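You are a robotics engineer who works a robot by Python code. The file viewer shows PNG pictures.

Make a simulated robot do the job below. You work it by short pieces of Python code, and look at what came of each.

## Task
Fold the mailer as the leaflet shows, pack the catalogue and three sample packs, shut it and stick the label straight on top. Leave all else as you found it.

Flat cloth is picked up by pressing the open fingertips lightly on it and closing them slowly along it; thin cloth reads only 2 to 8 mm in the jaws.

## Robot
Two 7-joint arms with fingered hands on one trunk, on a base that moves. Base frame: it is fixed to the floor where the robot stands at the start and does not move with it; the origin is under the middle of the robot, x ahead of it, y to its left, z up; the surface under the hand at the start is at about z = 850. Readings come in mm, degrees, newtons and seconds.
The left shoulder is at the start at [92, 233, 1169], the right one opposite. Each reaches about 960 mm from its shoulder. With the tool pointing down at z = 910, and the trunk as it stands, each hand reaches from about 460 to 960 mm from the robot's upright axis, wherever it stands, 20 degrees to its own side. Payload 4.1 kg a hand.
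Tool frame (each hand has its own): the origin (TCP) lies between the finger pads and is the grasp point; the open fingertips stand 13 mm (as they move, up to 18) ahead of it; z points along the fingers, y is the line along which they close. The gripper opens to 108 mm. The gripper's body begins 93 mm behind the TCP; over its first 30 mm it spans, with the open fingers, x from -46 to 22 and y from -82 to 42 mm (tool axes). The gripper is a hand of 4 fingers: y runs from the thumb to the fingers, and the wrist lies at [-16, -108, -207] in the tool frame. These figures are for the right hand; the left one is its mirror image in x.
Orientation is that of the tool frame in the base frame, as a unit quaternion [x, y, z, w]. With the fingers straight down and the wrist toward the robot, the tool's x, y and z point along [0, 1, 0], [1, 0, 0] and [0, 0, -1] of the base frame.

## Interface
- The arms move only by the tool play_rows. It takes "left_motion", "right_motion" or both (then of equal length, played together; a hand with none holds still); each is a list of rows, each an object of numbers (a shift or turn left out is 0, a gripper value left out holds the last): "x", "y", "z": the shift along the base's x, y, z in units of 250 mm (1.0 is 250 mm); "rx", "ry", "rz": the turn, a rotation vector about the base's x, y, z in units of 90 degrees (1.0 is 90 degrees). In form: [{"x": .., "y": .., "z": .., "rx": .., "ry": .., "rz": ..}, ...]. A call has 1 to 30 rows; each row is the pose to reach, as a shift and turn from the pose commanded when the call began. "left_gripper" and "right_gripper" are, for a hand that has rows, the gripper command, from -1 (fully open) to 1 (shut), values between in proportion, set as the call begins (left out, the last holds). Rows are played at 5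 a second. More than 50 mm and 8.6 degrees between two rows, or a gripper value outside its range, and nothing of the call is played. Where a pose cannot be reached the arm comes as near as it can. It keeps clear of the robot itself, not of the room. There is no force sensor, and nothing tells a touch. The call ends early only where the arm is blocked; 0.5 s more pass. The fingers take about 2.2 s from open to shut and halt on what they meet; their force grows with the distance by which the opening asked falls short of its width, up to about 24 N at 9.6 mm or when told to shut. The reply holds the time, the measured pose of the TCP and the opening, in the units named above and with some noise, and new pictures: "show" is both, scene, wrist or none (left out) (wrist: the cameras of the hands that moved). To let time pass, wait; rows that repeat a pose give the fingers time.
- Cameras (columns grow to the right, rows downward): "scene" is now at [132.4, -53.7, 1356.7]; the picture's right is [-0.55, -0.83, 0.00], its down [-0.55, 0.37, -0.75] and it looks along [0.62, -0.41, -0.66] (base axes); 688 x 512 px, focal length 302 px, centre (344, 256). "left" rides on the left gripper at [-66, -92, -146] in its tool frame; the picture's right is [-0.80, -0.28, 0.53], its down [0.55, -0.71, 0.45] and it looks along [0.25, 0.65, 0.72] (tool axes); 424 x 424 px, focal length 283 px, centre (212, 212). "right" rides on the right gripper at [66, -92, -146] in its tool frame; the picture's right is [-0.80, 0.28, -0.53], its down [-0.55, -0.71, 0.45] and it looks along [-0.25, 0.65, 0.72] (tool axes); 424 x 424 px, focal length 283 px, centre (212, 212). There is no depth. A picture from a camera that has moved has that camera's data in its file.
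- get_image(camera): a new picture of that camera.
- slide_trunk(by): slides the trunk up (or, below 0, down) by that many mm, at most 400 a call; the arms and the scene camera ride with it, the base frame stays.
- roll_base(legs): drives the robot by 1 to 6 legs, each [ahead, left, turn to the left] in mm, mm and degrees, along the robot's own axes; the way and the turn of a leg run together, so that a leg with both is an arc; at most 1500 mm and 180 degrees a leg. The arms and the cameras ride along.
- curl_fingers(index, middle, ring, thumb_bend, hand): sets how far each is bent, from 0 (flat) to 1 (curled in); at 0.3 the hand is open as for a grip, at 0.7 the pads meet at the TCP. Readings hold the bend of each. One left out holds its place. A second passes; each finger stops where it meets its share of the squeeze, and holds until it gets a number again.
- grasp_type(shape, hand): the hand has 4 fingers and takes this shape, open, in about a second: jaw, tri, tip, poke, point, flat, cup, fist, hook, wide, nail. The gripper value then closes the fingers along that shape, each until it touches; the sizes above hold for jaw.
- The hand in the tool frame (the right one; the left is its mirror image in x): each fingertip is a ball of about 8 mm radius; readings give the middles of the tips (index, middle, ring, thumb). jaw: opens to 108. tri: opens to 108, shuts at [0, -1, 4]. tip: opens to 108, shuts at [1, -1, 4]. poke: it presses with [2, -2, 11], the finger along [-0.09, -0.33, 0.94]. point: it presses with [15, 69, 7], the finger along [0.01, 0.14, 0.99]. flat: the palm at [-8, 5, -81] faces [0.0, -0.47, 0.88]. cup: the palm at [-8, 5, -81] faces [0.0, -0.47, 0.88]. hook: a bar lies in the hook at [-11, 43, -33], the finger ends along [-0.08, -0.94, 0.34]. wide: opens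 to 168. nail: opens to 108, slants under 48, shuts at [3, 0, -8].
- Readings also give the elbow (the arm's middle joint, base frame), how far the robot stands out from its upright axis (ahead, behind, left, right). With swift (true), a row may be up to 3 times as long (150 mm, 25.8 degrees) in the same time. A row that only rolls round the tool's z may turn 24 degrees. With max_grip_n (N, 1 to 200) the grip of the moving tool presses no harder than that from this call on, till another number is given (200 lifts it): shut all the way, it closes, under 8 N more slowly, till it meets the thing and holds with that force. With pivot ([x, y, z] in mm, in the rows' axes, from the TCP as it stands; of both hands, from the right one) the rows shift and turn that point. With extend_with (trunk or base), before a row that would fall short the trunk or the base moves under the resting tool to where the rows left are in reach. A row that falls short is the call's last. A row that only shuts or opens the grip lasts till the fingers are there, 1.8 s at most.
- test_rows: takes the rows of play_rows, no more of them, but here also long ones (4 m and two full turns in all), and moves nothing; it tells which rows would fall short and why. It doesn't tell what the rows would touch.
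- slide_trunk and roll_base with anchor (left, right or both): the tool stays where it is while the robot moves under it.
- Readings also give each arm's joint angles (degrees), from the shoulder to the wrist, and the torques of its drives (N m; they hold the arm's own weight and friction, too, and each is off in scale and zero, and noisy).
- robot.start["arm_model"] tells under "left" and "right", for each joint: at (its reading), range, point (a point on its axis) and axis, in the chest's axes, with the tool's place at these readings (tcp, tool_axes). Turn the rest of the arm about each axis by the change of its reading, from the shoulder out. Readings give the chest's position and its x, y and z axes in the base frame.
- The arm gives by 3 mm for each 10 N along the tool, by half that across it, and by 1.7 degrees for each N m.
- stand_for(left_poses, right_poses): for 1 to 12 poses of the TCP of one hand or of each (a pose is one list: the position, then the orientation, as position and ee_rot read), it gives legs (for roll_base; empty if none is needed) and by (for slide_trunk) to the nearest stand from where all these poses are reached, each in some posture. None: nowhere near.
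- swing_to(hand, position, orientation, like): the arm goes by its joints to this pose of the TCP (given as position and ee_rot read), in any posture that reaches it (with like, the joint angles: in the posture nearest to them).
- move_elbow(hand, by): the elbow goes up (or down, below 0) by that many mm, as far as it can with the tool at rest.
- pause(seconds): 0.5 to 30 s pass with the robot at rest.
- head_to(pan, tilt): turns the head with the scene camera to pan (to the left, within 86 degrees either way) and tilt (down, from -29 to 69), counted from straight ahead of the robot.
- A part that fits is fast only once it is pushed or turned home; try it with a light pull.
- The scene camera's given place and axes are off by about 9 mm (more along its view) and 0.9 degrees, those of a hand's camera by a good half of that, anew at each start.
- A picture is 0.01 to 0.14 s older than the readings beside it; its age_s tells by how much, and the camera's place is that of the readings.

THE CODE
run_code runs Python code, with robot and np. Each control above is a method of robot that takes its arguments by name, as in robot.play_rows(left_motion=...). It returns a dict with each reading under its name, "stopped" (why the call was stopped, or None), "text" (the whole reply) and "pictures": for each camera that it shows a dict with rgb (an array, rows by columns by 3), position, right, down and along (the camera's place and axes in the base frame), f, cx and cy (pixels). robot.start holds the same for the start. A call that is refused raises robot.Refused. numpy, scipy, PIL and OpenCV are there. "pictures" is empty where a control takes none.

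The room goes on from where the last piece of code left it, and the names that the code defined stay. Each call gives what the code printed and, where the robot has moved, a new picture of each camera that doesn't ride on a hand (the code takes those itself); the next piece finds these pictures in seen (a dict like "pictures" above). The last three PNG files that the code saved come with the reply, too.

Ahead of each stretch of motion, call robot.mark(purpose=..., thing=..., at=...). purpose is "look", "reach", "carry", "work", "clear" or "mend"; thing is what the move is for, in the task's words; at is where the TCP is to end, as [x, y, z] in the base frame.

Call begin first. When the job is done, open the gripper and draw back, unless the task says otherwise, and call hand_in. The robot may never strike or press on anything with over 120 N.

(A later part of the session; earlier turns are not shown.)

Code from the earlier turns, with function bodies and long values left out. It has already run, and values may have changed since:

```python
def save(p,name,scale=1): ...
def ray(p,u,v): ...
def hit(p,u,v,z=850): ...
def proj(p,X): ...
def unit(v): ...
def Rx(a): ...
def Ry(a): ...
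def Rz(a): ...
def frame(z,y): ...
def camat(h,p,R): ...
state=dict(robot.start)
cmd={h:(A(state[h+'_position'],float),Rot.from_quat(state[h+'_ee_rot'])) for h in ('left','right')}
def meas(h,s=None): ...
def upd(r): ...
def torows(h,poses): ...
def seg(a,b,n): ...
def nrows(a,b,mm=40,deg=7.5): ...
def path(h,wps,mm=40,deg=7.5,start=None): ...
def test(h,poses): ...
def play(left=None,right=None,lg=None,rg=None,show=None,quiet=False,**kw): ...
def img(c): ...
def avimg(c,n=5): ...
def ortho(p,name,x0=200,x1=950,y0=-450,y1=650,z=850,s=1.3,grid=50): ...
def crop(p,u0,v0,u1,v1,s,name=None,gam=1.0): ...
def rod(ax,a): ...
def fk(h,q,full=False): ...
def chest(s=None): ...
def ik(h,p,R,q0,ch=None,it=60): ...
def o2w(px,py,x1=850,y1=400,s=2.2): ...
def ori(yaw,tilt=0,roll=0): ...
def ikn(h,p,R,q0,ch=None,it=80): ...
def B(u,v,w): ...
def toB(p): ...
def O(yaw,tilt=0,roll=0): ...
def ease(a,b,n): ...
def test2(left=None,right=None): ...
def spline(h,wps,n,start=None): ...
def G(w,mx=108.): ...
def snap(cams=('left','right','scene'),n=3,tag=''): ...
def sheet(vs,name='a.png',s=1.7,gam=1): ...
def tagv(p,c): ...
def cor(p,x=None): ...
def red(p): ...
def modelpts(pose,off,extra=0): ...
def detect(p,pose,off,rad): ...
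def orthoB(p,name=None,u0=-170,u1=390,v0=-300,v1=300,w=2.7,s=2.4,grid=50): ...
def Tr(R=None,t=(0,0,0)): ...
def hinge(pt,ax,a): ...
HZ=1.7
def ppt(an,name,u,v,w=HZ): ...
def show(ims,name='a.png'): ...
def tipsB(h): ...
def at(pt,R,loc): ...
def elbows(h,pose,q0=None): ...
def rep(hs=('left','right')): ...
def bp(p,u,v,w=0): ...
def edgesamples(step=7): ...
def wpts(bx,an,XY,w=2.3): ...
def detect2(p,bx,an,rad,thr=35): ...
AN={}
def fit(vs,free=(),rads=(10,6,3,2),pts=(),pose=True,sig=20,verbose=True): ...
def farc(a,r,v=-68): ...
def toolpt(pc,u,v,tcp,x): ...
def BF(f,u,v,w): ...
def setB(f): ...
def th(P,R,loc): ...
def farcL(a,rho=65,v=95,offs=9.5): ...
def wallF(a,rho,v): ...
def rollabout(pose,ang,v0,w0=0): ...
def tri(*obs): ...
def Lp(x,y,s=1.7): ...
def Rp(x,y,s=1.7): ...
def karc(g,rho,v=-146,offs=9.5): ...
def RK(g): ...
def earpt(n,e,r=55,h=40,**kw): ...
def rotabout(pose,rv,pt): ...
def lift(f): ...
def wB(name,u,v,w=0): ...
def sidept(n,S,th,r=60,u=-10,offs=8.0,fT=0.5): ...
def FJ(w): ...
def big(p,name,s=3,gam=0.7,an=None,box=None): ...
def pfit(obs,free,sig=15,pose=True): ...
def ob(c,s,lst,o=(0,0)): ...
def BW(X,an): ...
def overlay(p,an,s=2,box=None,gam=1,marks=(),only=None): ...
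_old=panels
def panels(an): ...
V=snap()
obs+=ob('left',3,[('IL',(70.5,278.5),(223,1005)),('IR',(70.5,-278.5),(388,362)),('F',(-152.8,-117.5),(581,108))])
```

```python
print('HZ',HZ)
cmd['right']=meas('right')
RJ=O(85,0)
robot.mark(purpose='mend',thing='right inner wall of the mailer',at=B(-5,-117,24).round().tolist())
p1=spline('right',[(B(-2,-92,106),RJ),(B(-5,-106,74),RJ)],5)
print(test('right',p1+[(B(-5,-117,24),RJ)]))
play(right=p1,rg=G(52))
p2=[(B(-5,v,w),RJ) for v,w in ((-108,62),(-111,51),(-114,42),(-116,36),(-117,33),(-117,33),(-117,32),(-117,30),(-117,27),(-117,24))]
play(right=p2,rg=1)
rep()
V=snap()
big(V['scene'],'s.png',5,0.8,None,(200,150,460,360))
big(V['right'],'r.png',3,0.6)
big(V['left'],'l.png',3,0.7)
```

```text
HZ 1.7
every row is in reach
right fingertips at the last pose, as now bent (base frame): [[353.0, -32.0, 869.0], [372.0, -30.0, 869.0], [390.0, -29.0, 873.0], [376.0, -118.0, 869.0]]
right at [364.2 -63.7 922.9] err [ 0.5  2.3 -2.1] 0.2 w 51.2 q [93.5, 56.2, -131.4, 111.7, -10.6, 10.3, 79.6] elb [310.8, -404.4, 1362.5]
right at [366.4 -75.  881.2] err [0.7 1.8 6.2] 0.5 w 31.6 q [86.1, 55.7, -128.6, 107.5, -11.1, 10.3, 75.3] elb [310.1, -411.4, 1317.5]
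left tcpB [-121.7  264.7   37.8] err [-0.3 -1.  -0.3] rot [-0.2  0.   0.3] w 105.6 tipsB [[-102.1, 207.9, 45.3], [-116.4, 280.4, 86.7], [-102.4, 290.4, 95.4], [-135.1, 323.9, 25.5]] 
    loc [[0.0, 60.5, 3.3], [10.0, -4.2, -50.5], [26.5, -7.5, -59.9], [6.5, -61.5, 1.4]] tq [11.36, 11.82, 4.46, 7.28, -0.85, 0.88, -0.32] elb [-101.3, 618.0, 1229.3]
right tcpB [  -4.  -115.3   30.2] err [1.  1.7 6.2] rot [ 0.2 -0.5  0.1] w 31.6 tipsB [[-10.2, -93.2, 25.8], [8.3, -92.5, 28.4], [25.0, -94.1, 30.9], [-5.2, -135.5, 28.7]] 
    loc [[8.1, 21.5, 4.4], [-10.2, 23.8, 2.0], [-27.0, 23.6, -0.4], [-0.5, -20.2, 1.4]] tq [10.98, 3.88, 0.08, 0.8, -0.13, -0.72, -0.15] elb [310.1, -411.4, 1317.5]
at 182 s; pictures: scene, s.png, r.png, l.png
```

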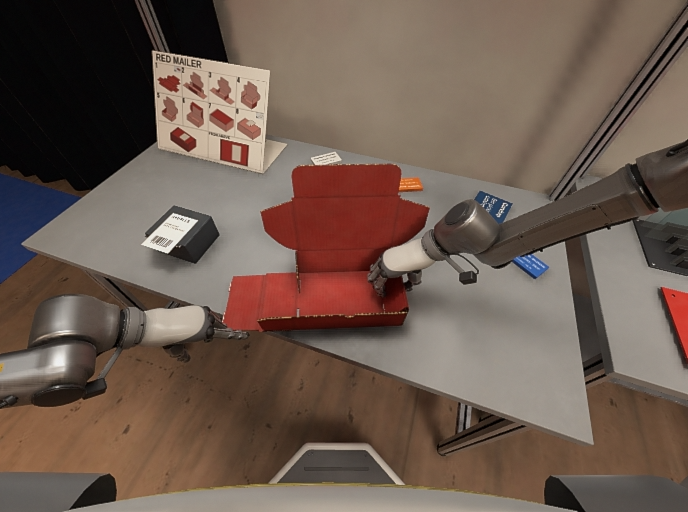

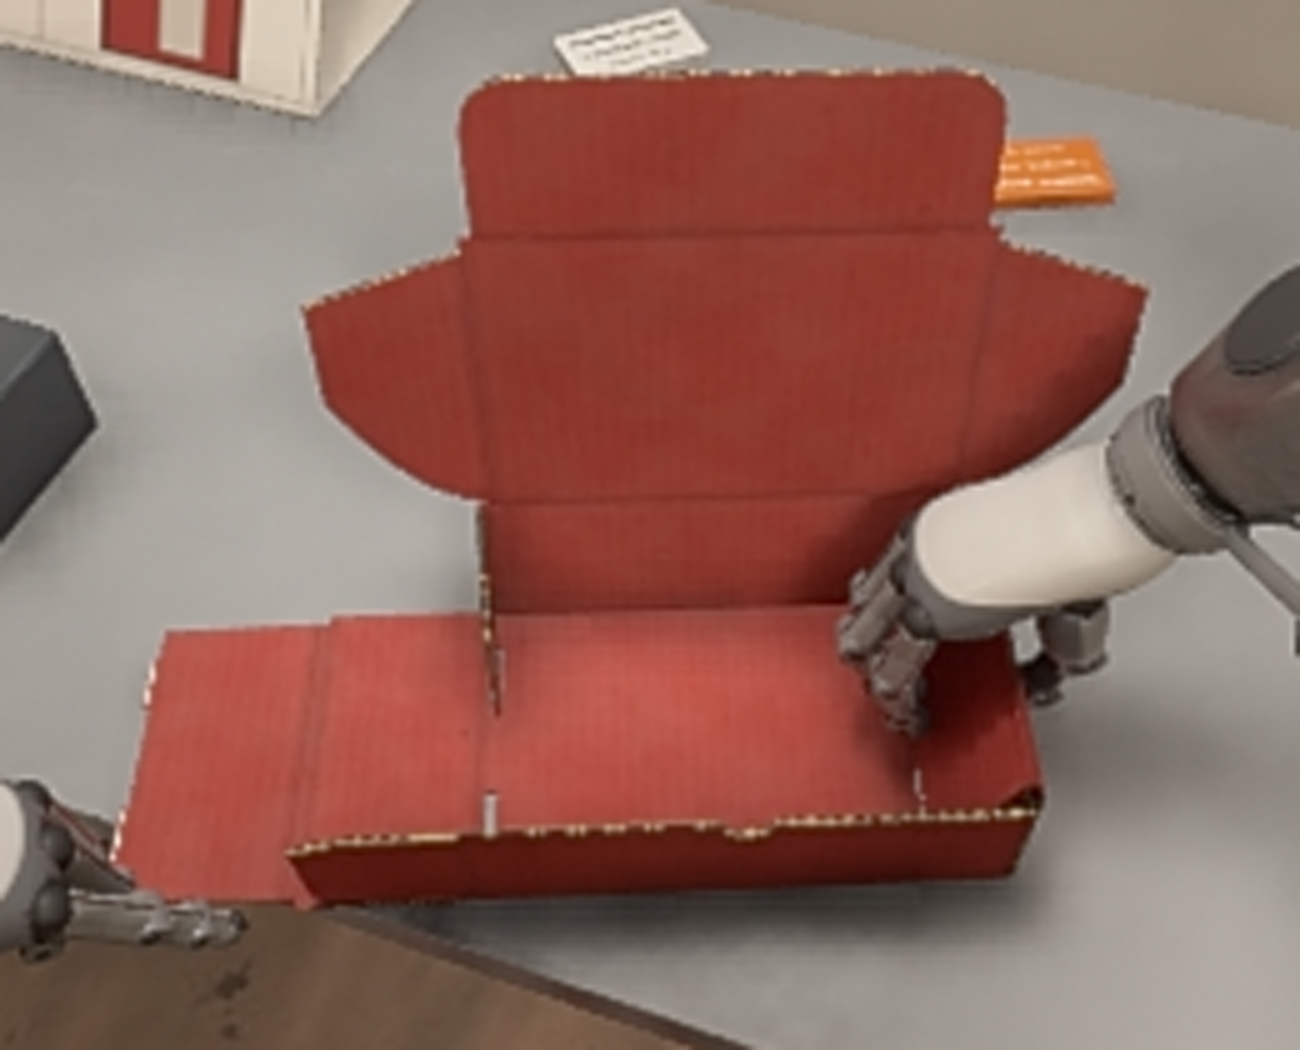

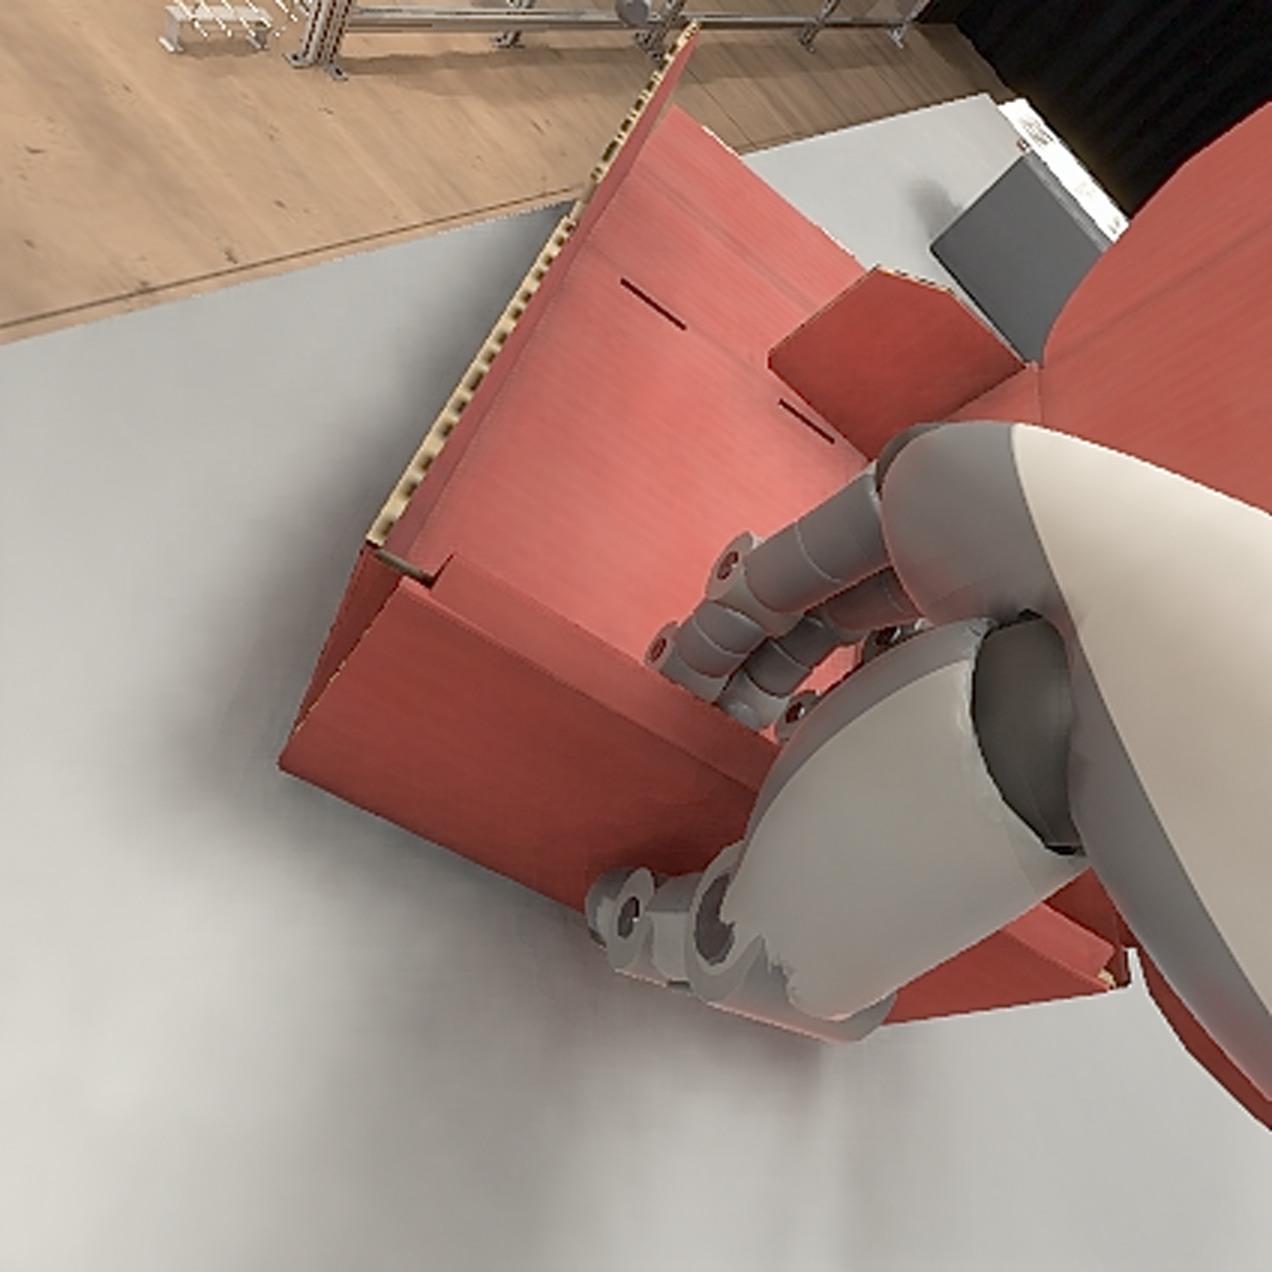

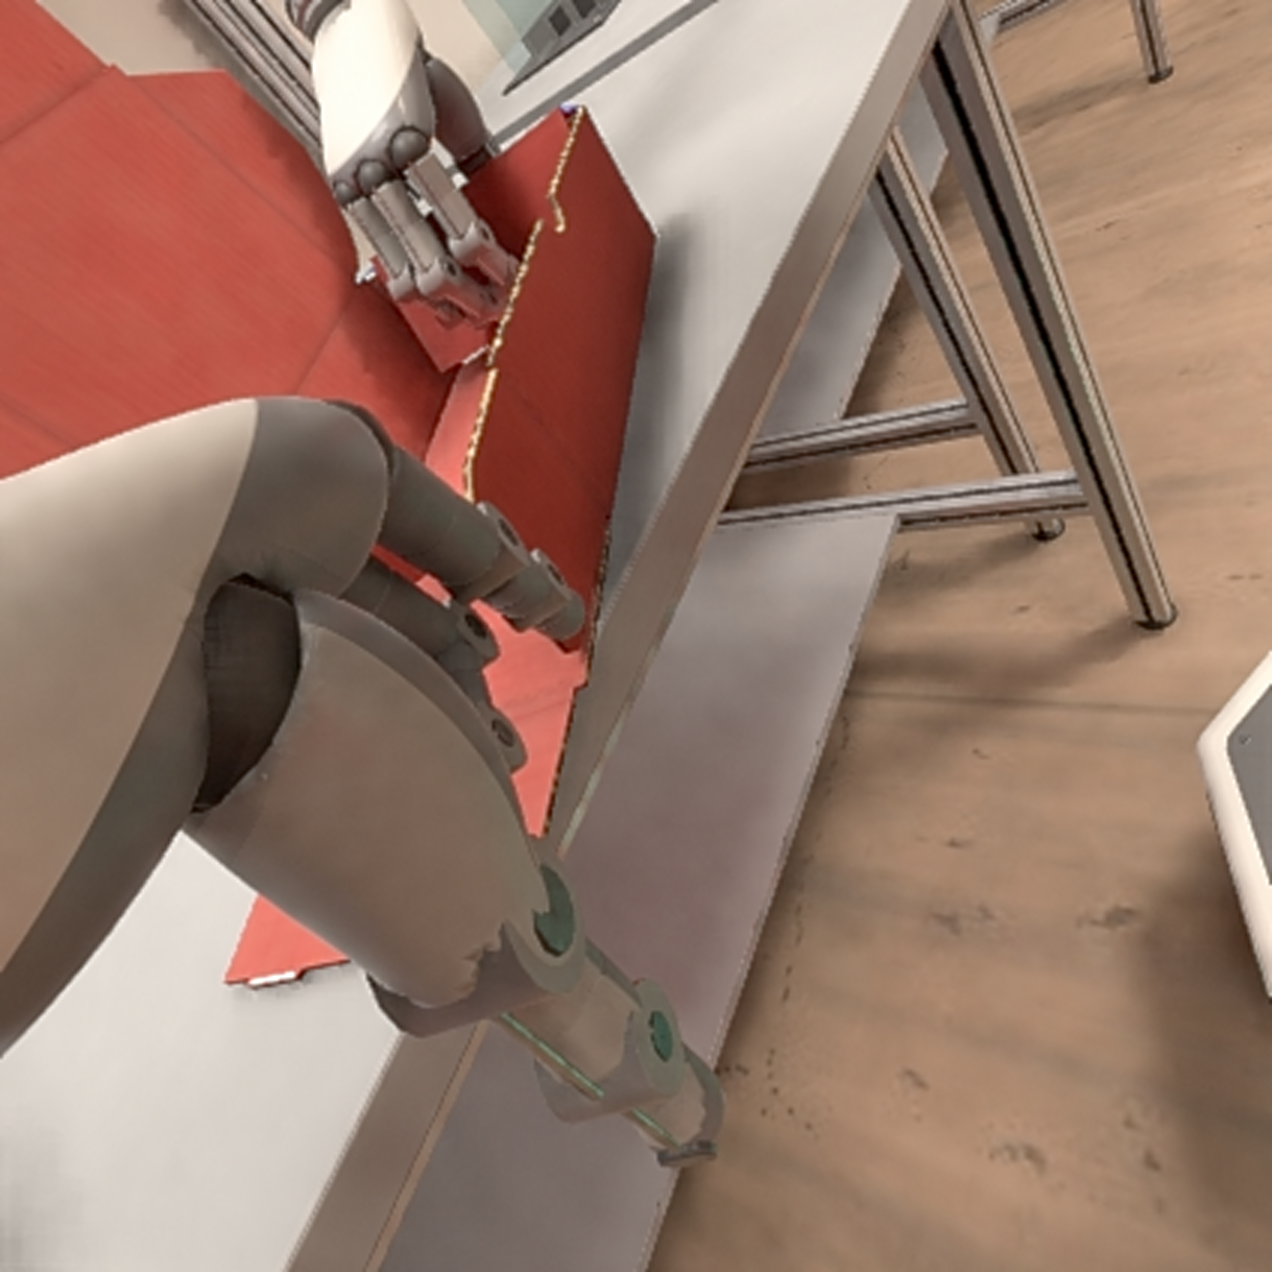

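```python
p2=[(B(-5,-117,w),RJ) for w in (28,31,33,33,33,33)]
play(right=p2,rg=1)
rep()
V=snap()
big(V['scene'],'s.png',5,0.8,None,(200,150,460,360))
big(V['right'],'r.png',3,0.6)
```

```text
right at [366.3 -74.2 883.1] err [ 0.6  2.6 -0.9] 0.2 w 30.1 q [86.7, 55.8, -129.0, 108.0, -11.1, 10.1, 75.7] elb [309.2, -413.7, 1323.5]
left tcpB [-120.8  265.    37.9] err [ 0.6 -0.7 -0.2] rot [-0.2  0.1  0.3] w 105.6 tipsB [[-101.2, 208.1, 45.3], [-115.4, 280.6, 86.8], [-101.4, 290.6, 95.5], [-134.3, 324.1, 25.7]] 
    loc [[0.0, 60.5, 3.3], [10.0, -4.2, -50.5], [26.5, -7.5, -59.9], [6.5, -61.5, 1.4]] tq [11.33, 11.98, 5.03, 7.7, -0.85, 0.92, -0.34] elb [-101.9, 620.8, 1226.7]
right tcpB [  -3.9 -114.5   32.1] err [ 1.1  2.5 -0.9] rot [-0.1 -0.1  0.1] w 30.1 tipsB [[-9.5, -91.8, 27.8], [7.5, -90.1, 29.2], [25.0, -93.3, 32.5], [-5.2, -134.7, 30.7]] 
    loc [[7.5, 22.2, 4.2], [-9.3, 25.3, 2.9], [-27.0, 23.6, -0.4], [-0.5, -20.2, 1.4]] tq [19.11, 6.89, 5.86, 1.88, 0.21, -0.01, 0.01] elb [309.2, -413.7, 1323.5]
at 184 s; pictures: scene, s.png, r.png
```

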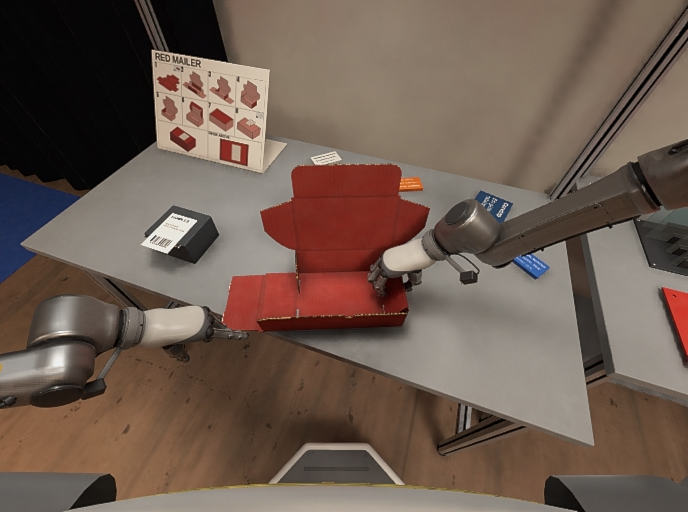

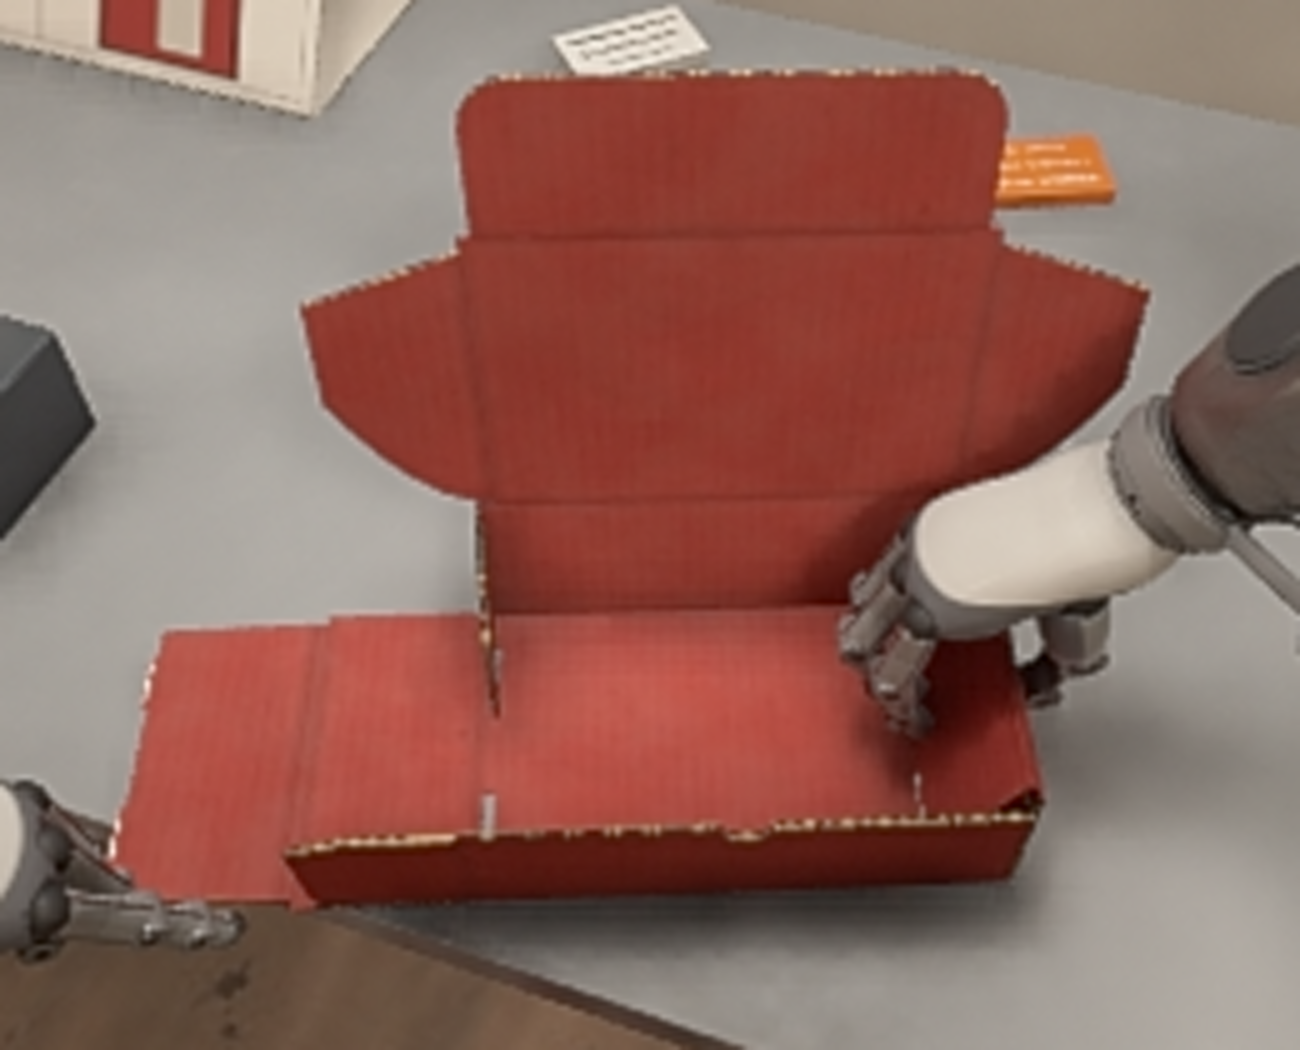

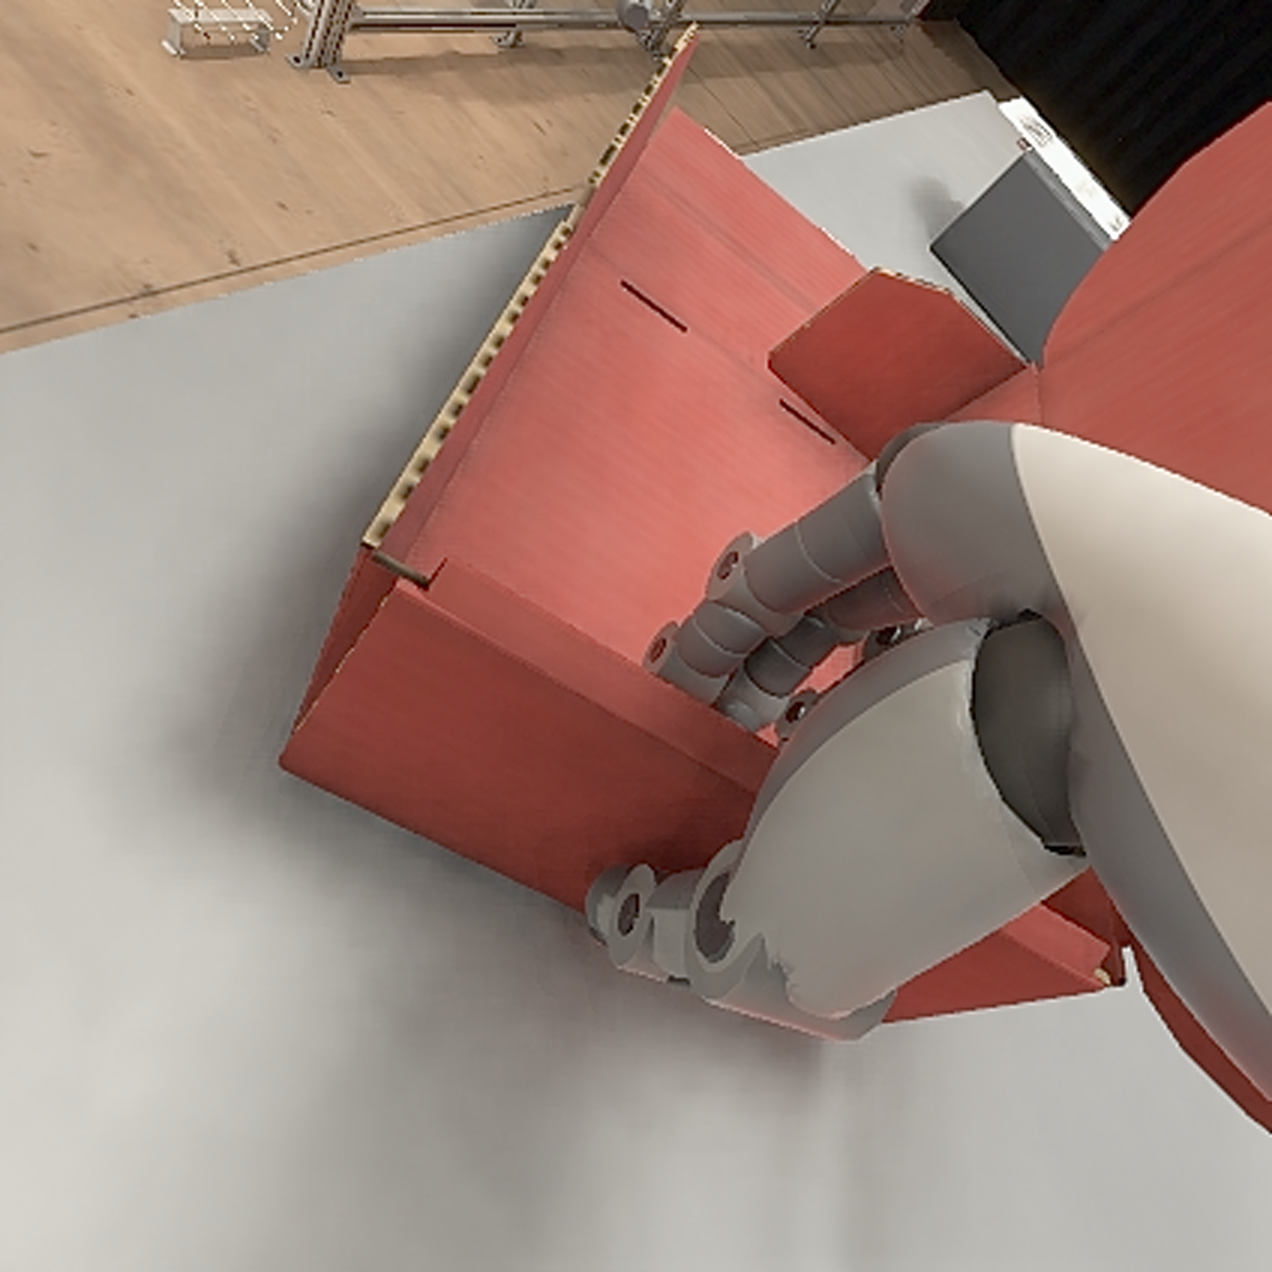

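```python
V2=V
big(V['right'],'r.png',10,0.6,None,(100,165,190,225))
big(V['right'],'r2.png',10,0.6,None,(325,285,400,350))
big(V['scene'],'s.png',14,0.7,None,(360,265,425,330))
```

```text
at 184 s; pictures: r.png, r2.png, s.png
```

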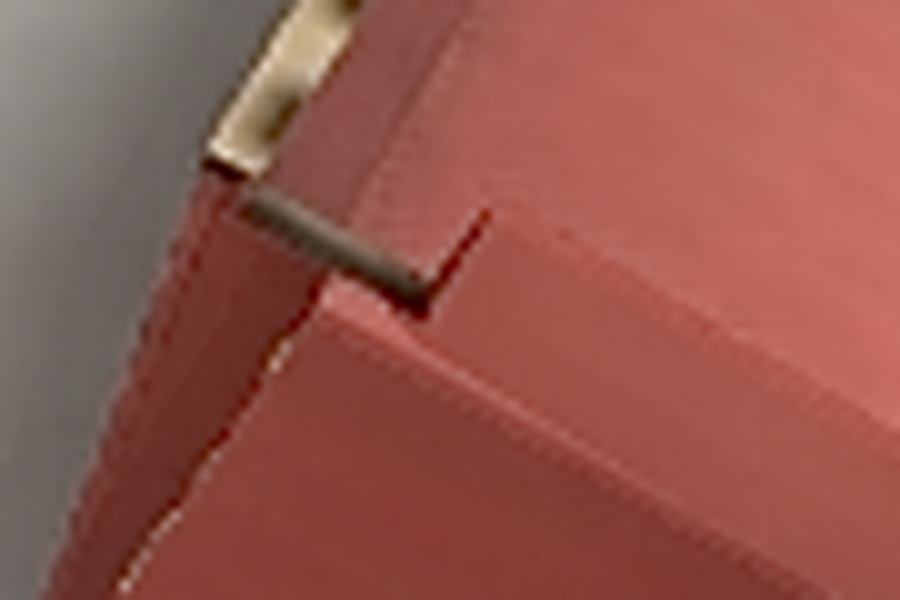

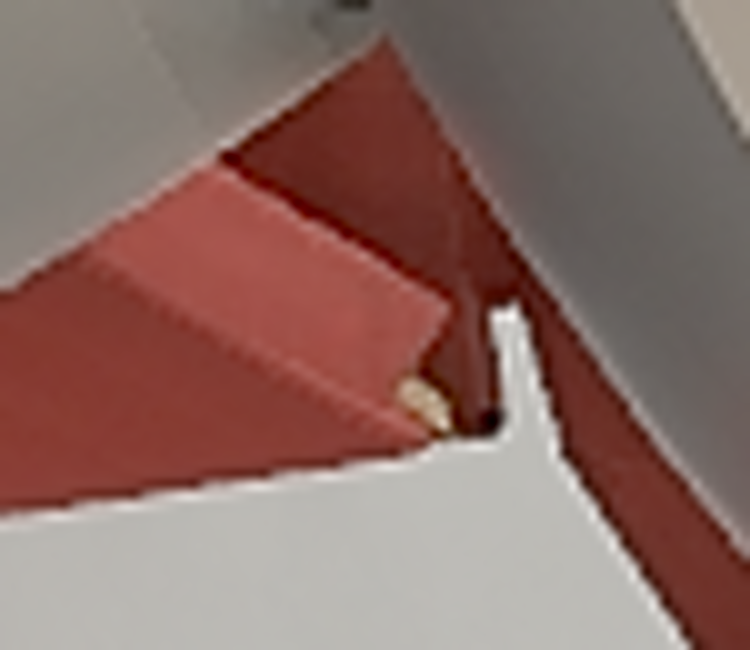

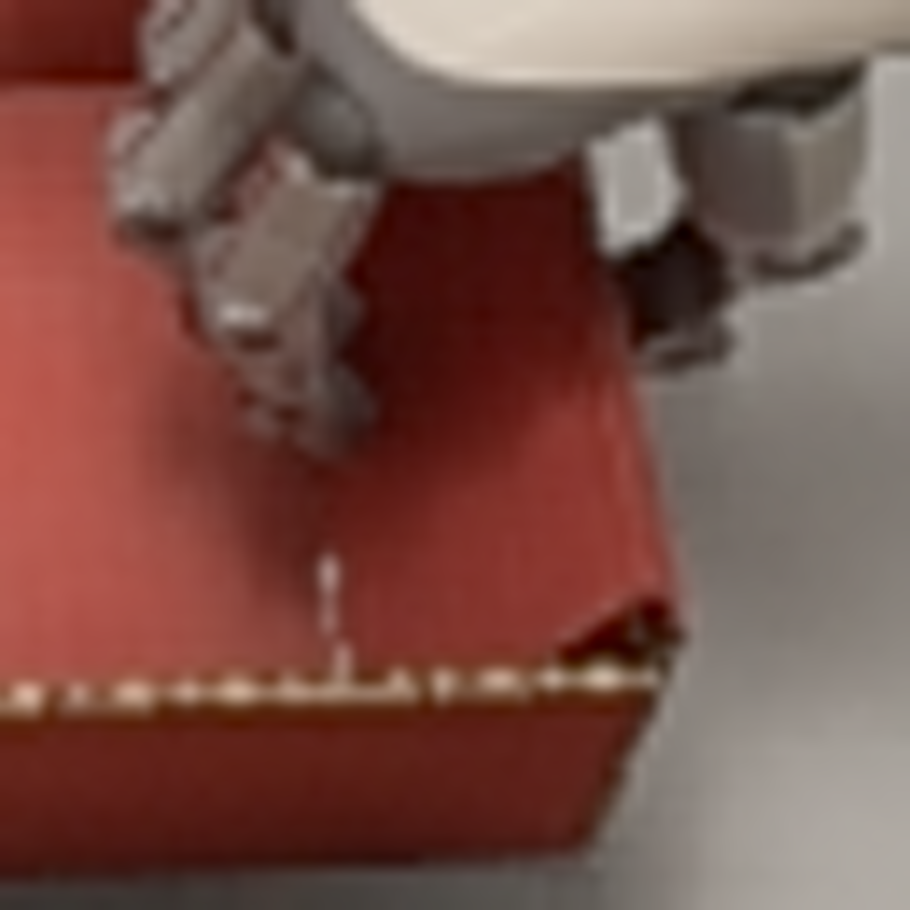

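```python
AN.update(SR=90,TR=90,IR=70,F=88,K=86,lid=2)
obs=ob('right',3,[('base',(-56,113.5),(621,282)),('base',(-24,113.5),(686,330)),('base',(24,113.5),(779,401)),('base',(56,113.5),(834,442)),('IL',(-70.5,278.5),(677,108)),('base',(-77,-120.5),(280,764)),('eFL',(-135.5,189.5),(695,27))])
obs+=ob('right',10,[('SR',(-77,-196.5),(325,290)),('IR',(-70.5,-203.5),(490,205)),('F',(-152.8,-117.5),(228,165))],(100,165))
obs+=ob('right',10,[('SR',(77,-196.5),(435,443)),('IR',(70.5,-203.5),(450,305))],(325,285))
obs+=ob('scene',5,[('IL',(70.5,278.5),(163,633)),('base',(-77,-120.5),(1011,877)),('F',(-152.8,-117.5),(1035,816)),('lid',(301,109.5),(458,239)),('lid',(301,-109.5),(1001,229)),('WL',(271,177),(303,306))],(200,150))
obs+=ob('scene',14,[('IR',(-26,-280.5),(328,555))],(360,265))
pfit(obs,['F','K','lid','WL','SR','TR','IR','eFL','rx','dz'],sig=20)
print('tab',ppt(AN,'IR',-40,-281.7),'I crease',ppt(AN,'IR',0,-203.5),'T',ppt(AN,'SR',0,-196.5))
big(V['right'],'r.png',3,0.6,AN)
rep()
```

```text
box [350.0, 31.9, 9.5] {'F': 85.1, 'K': 76.2, 'lid': 10.5, 'WL': 3.2, 'SR': 89.6, 'TR': 43.0, 'IR': 112.1, 'eFL': -0.1, 'rx': -0.1, 'dz': 2.5} res [0.5, 0.5, 0.4, 1.2, 1.3, 1.9, 1.3, 0.5, 5.7, 0.6, 0.4, 1.3, 0.4, 0.8, 0.9, 0.2, 0.8, 0.5, 0.7]
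tab [-40.         -82.76186507  12.26591789] I crease [   0.         -116.21030796   82.95143033] T [   0.         -120.94765516   77.79802937]
left tcpB [-125.2  270.    37.9] err [ 0.6 -0.7 -0.2] rot [-0.2  0.1  0.3] w 105.6 tipsB [[-104.6, 213.5, 45.3], [-120.1, 285.7, 86.8], [-106.3, 296.0, 95.5], [-139.8, 328.8, 25.7]] 
    loc [[0.0, 60.5, 3.3], [10.0, -4.2, -50.5], [26.5, -7.5, -59.9], [6.5, -61.5, 1.4]] tq [11.33, 11.98, 5.03, 7.7, -0.85, 0.92, -0.34] elb [-101.9, 620.8, 1226.7]
right tcpB [  -1.4 -107.3   32.1] err [ 1.   2.5 -0.9] rot [-0.1 -0.1  0.1] w 30.1 tipsB [[-7.4, -84.7, 27.8], [9.6, -82.7, 29.2], [27.1, -85.6, 32.5], [-2.3, -127.5, 30.7]] 
    loc [[7.5, 22.2, 4.2], [-9.3, 25.3, 2.9], [-27.0, 23.6, -0.4], [-0.5, -20.2, 1.4]] tq [19.11, 6.89, 5.86, 1.88, 0.21, -0.01, 0.01] elb [309.2, -413.7, 1323.5]
at 184 s; pictures: r.png
```

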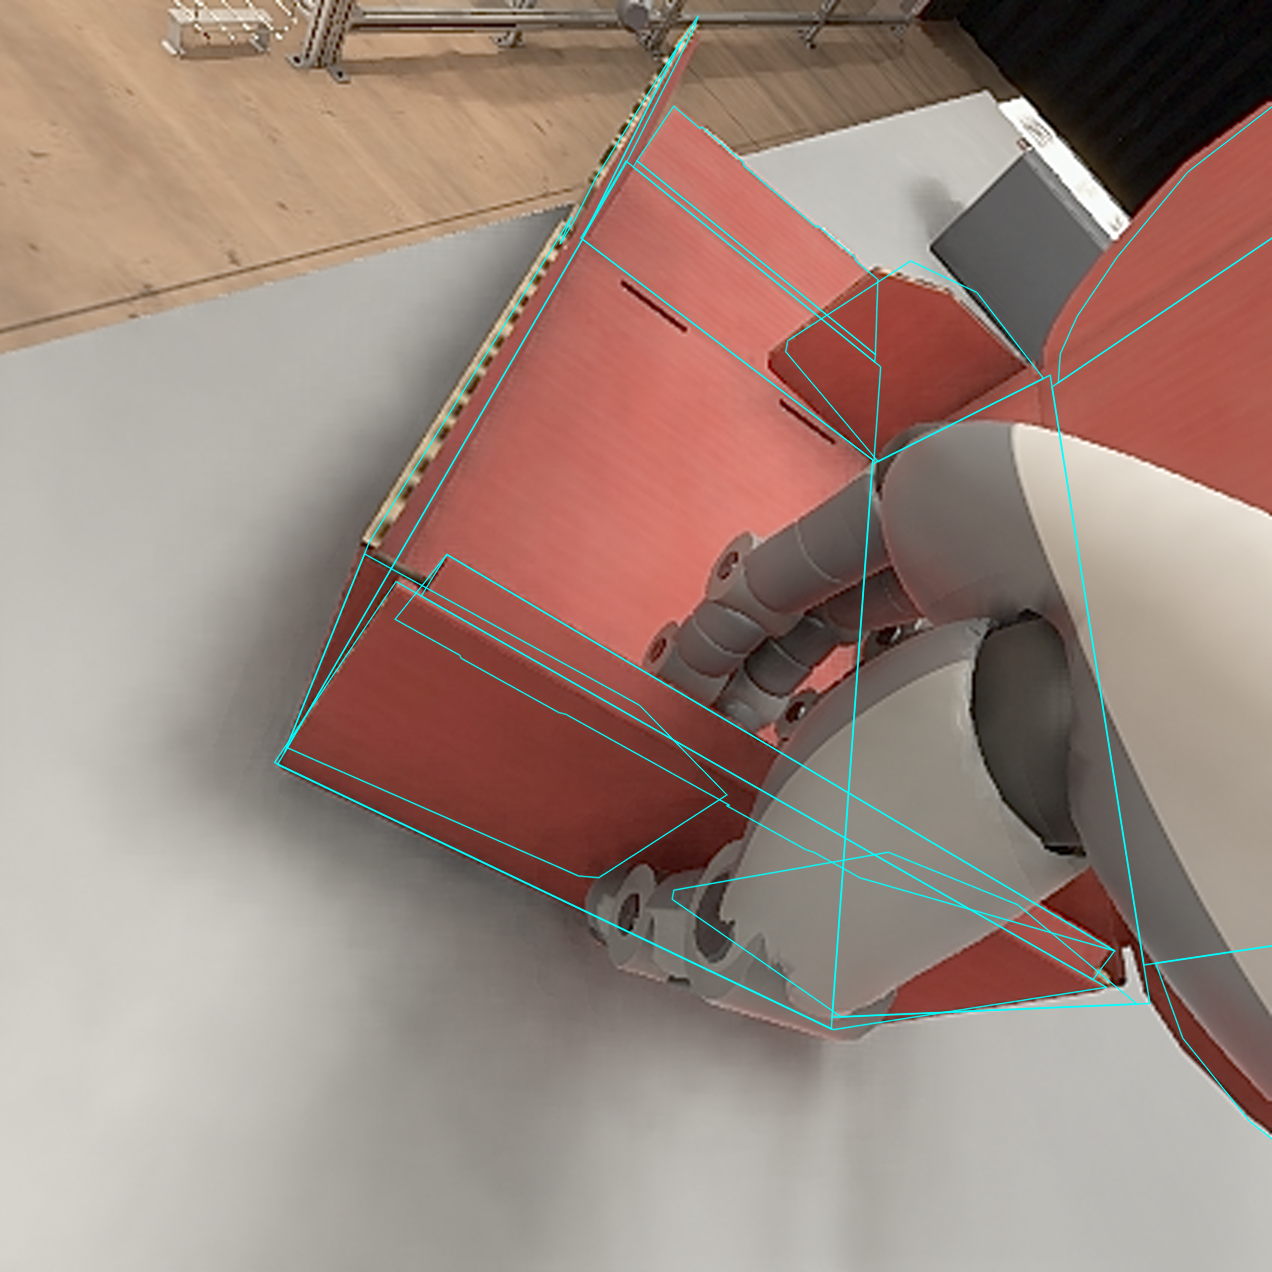

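```python
r_,s_,l_=V['right'],V['scene'],V['left']
print('Icorner',tri((r_,100+49.0,165+20.5),(s_,360+665/14,265+598/14)))
print('Tcorner',tri((r_,100+32.5,165+29.0),(s_,360+688/14,265+645/14)))
print('Fcorner',tri((r_,100+22.8,165+16.5),(s_,360+660/14,265+680/14)))
a1={**AN}; a2={**AN,'TR':95,'IR':64}
show([overlay(s_,a1,14,(385,295,420,330),gam=0.7,only=['SR','TR','IR']),overlay(s_,a2,14,(385,295,420,330),gam=0.7,only=['SR','TR','IR']),overlay(s_,None,14,(385,295,420,330),gam=0.6)],'s.png')
show([overlay(r_,a1,10,(115,170,165,215),gam=0.7,only=['SR','TR','IR']),overlay(r_,a2,10,(115,170,165,215),gam=0.7,only=['SR','TR','IR'])],'r.png')
show([overlay(l_,a1,6,(110,20,210,140),gam=0.6,only=['SR','TR','IR','base']),overlay(l_,a2,6,(110,20,210,140),gam=0.6,only=['SR','TR','IR','base'])],'l.png')
print(toB(cor(r_)['position']),toB(cor(s_)['position']),toB(cor(l_)['position']))
```

```text
Icorner (array([ -73.6, -117.3,   86. ]), np.float64(0.8))
Tcorner (array([ -77.7, -120.9,   79.7]), np.float64(1.1))
Fcorner (array([ -83.2, -116.4,   78.4]), np.float64(0.5))
[ -81.24062294 -194.42342659  180.7868226 ] [-360.23656714   34.72996996  629.73114686] [-234.31549744  360.45541603  165.69061836]
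at 184 s; pictures: s.png, r.png, l.png
```

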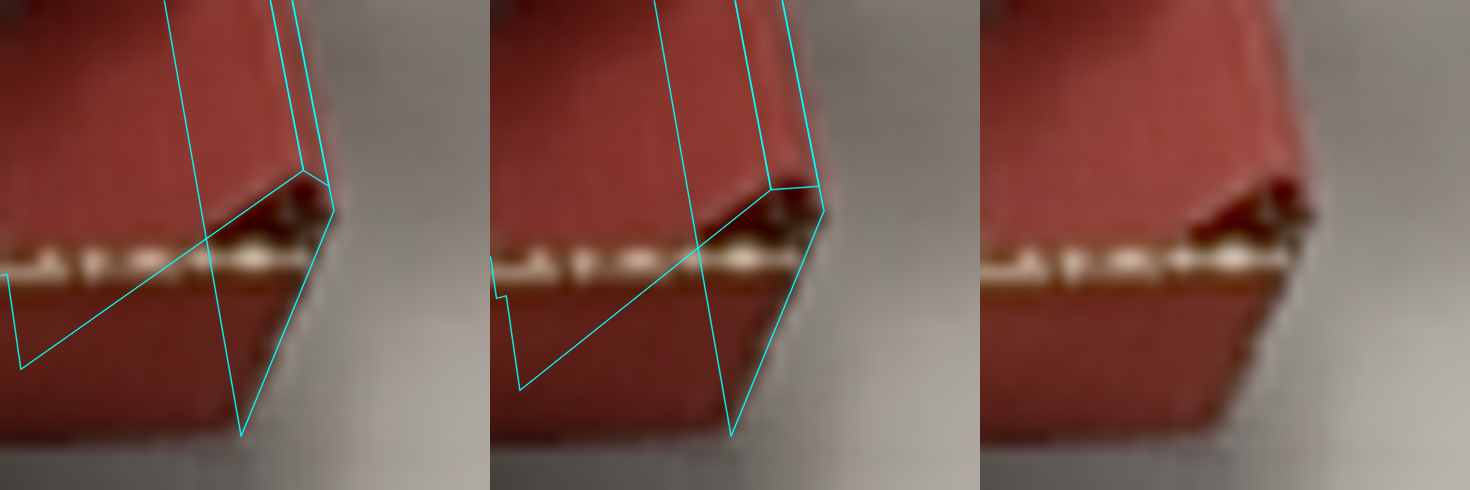

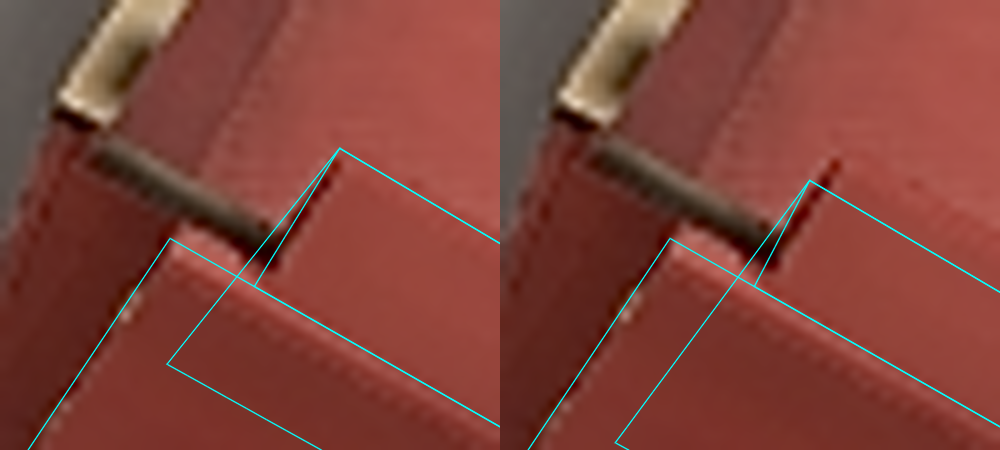

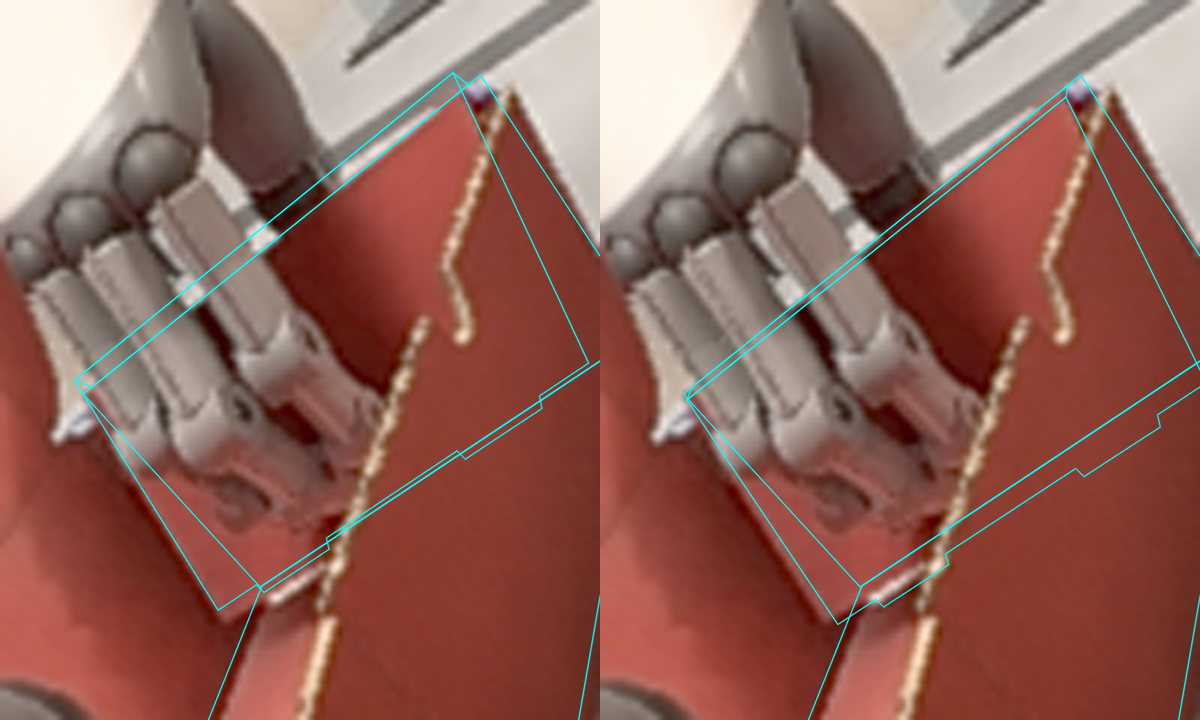

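```python
print(state['text'])
print([k for k in state])
```

```text
t: 184.2
left_position: [181.9, 277.5, 888.9]
left_ee_rot: [0.963, 0.254, 0.021, 0.086]
left_gripper_width: 105.6
left_shape: nail
left_bend: [0.3, 0.93, 0.95, 0.31]
left_fingertips: [[0.0, 60.5, 3.3], [10.0, -4.2, -50.5], [26.5, -7.5, -59.9], [6.5, -61.5, 1.4]]
left_joint angles: [8.6, 85.8, -55.8, 142.5, 48.4, -19.8, -1.7]
left_joint torques: [11.33, 11.98, 5.03, 7.7, -0.85, 0.92, -0.34]
left_elbow: [-101.9, 620.8, 1226.7]
right_position: [366.3, -74.2, 883.1]
right_ee_rot: [-0.049, 0.999, -0.001, 0.001]
right_gripper_width: 30.1
right_shape: jaw
right_bend: [0.59, 0.58, 0.59, 0.6]
right_fingertips: [[7.5, 22.2, 4.2], [-9.3, 25.3, 2.9], [-27.0, 23.6, -0.4], [-0.5, -20.2, 1.4]]
right_joint angles: [86.7, 55.8, -129.0, 108.0, -11.1, 10.1, 75.7]
right_joint torques: [19.11, 6.89, 5.86, 1.88, 0.21, -0.01, 0.01]
right_elbow: [309.2, -413.7, 1323.5]
right joints allow a turn about the tool's z of: [150.0, -280.0]
trunk travel left (down, up): [-783.0, 157.0]
robot x, y, heading: [-143.5, -7.7, 6.6]
stands out: [558.0, 289.0, 689.0, 538.0]
chest position: [-141.2, -5.6, 1275.5]
chest axes: [[0.9932, 0.1165, -0.0028], [-0.1165, 0.9932, -0.0006], [0.0027, 0.001, 1.0]]
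head pan, tilt: [0.0, 51.9]
['stopped', 'text', 't', 'left_position', 'left_ee_rot', 'left_gripper_width', 'left_shape', 'left_bend', 'left_fingertips', 'left_joint angles', 'left_joint torques', 'left_elbow', 'right_position', 'right_ee_rot', 'right_gripper_width', 'right_shape', 'right_bend', 'right_fingertips', 'right_joint angles', 'right_joint torques', 'right_elbow', 'trunk travel left (down, up)', 'robot x, y, heading', 'stands out', 'chest position', 'chest axes', 'head pan, tilt', 'pictures', 'arm_model', "left joints allow a turn about the tool's z of", "right joints allow a turn about the tool's z of", 'stopped in row 3 (right hand)', 'left hand out of reach, approached as far as the arm can']
at 184 s; pictures: none, as the robot has not moved
```

```python
r=robot.curl_fingers(index=0.72,middle=0.72,ring=0.72,thumb_bend=0.72,hand='right'); upd(r)
print(r['stopped'],state['right_bend'],state['right_gripper_width']); rep()
V=snap()
big(V['scene'],'s.png',14,0.7,None,(360,265,425,330))
big(V['right'],'r.png',3,0.6)
```

```text
None [0.58, 0.58, 0.59, 0.7] 30.6
left tcpB [-125.3  270.5   37.7] err [ 0.5 -0.2 -0.4] rot [-0.3  0.1  0.3] w 105.6 tipsB [[-104.7, 214.0, 45.2], [-120.3, 286.3, 86.6], [-106.4, 296.6, 95.2], [-139.9, 329.3, 25.3]] 
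    loc [[0.0, 60.5, 3.3], [10.0, -4.2, -50.5], [26.5, -7.5, -59.9], [6.5, -61.5, 1.4]] tq [10.73, 12.29, 5.0, 7.64, -0.98, 1.02, -0.32] elb [-101.9, 620.8, 1226.7]
right tcpB [  -1.7 -106.7   34.7] err [0.7 3.1 1.7] rot [-0.1 -0.2  0.1] w 30.6 tipsB [[-11.1, -84.1, 28.4], [8.8, -83.5, 29.5], [27.9, -86.6, 32.5], [-1.3, -129.0, 27.9]] 
    loc [[10.9, 21.9, 6.2], [-8.9, 23.9, 5.2], [-28.2, 22.1, 2.3], [-1.9, -22.2, 6.9]] tq [15.78, 7.33, 2.08, 0.95, -0.05, -0.23, -0.08] elb [311.6, -413.1, 1325.5]
at 185 s; pictures: scene, s.png, r.png
```

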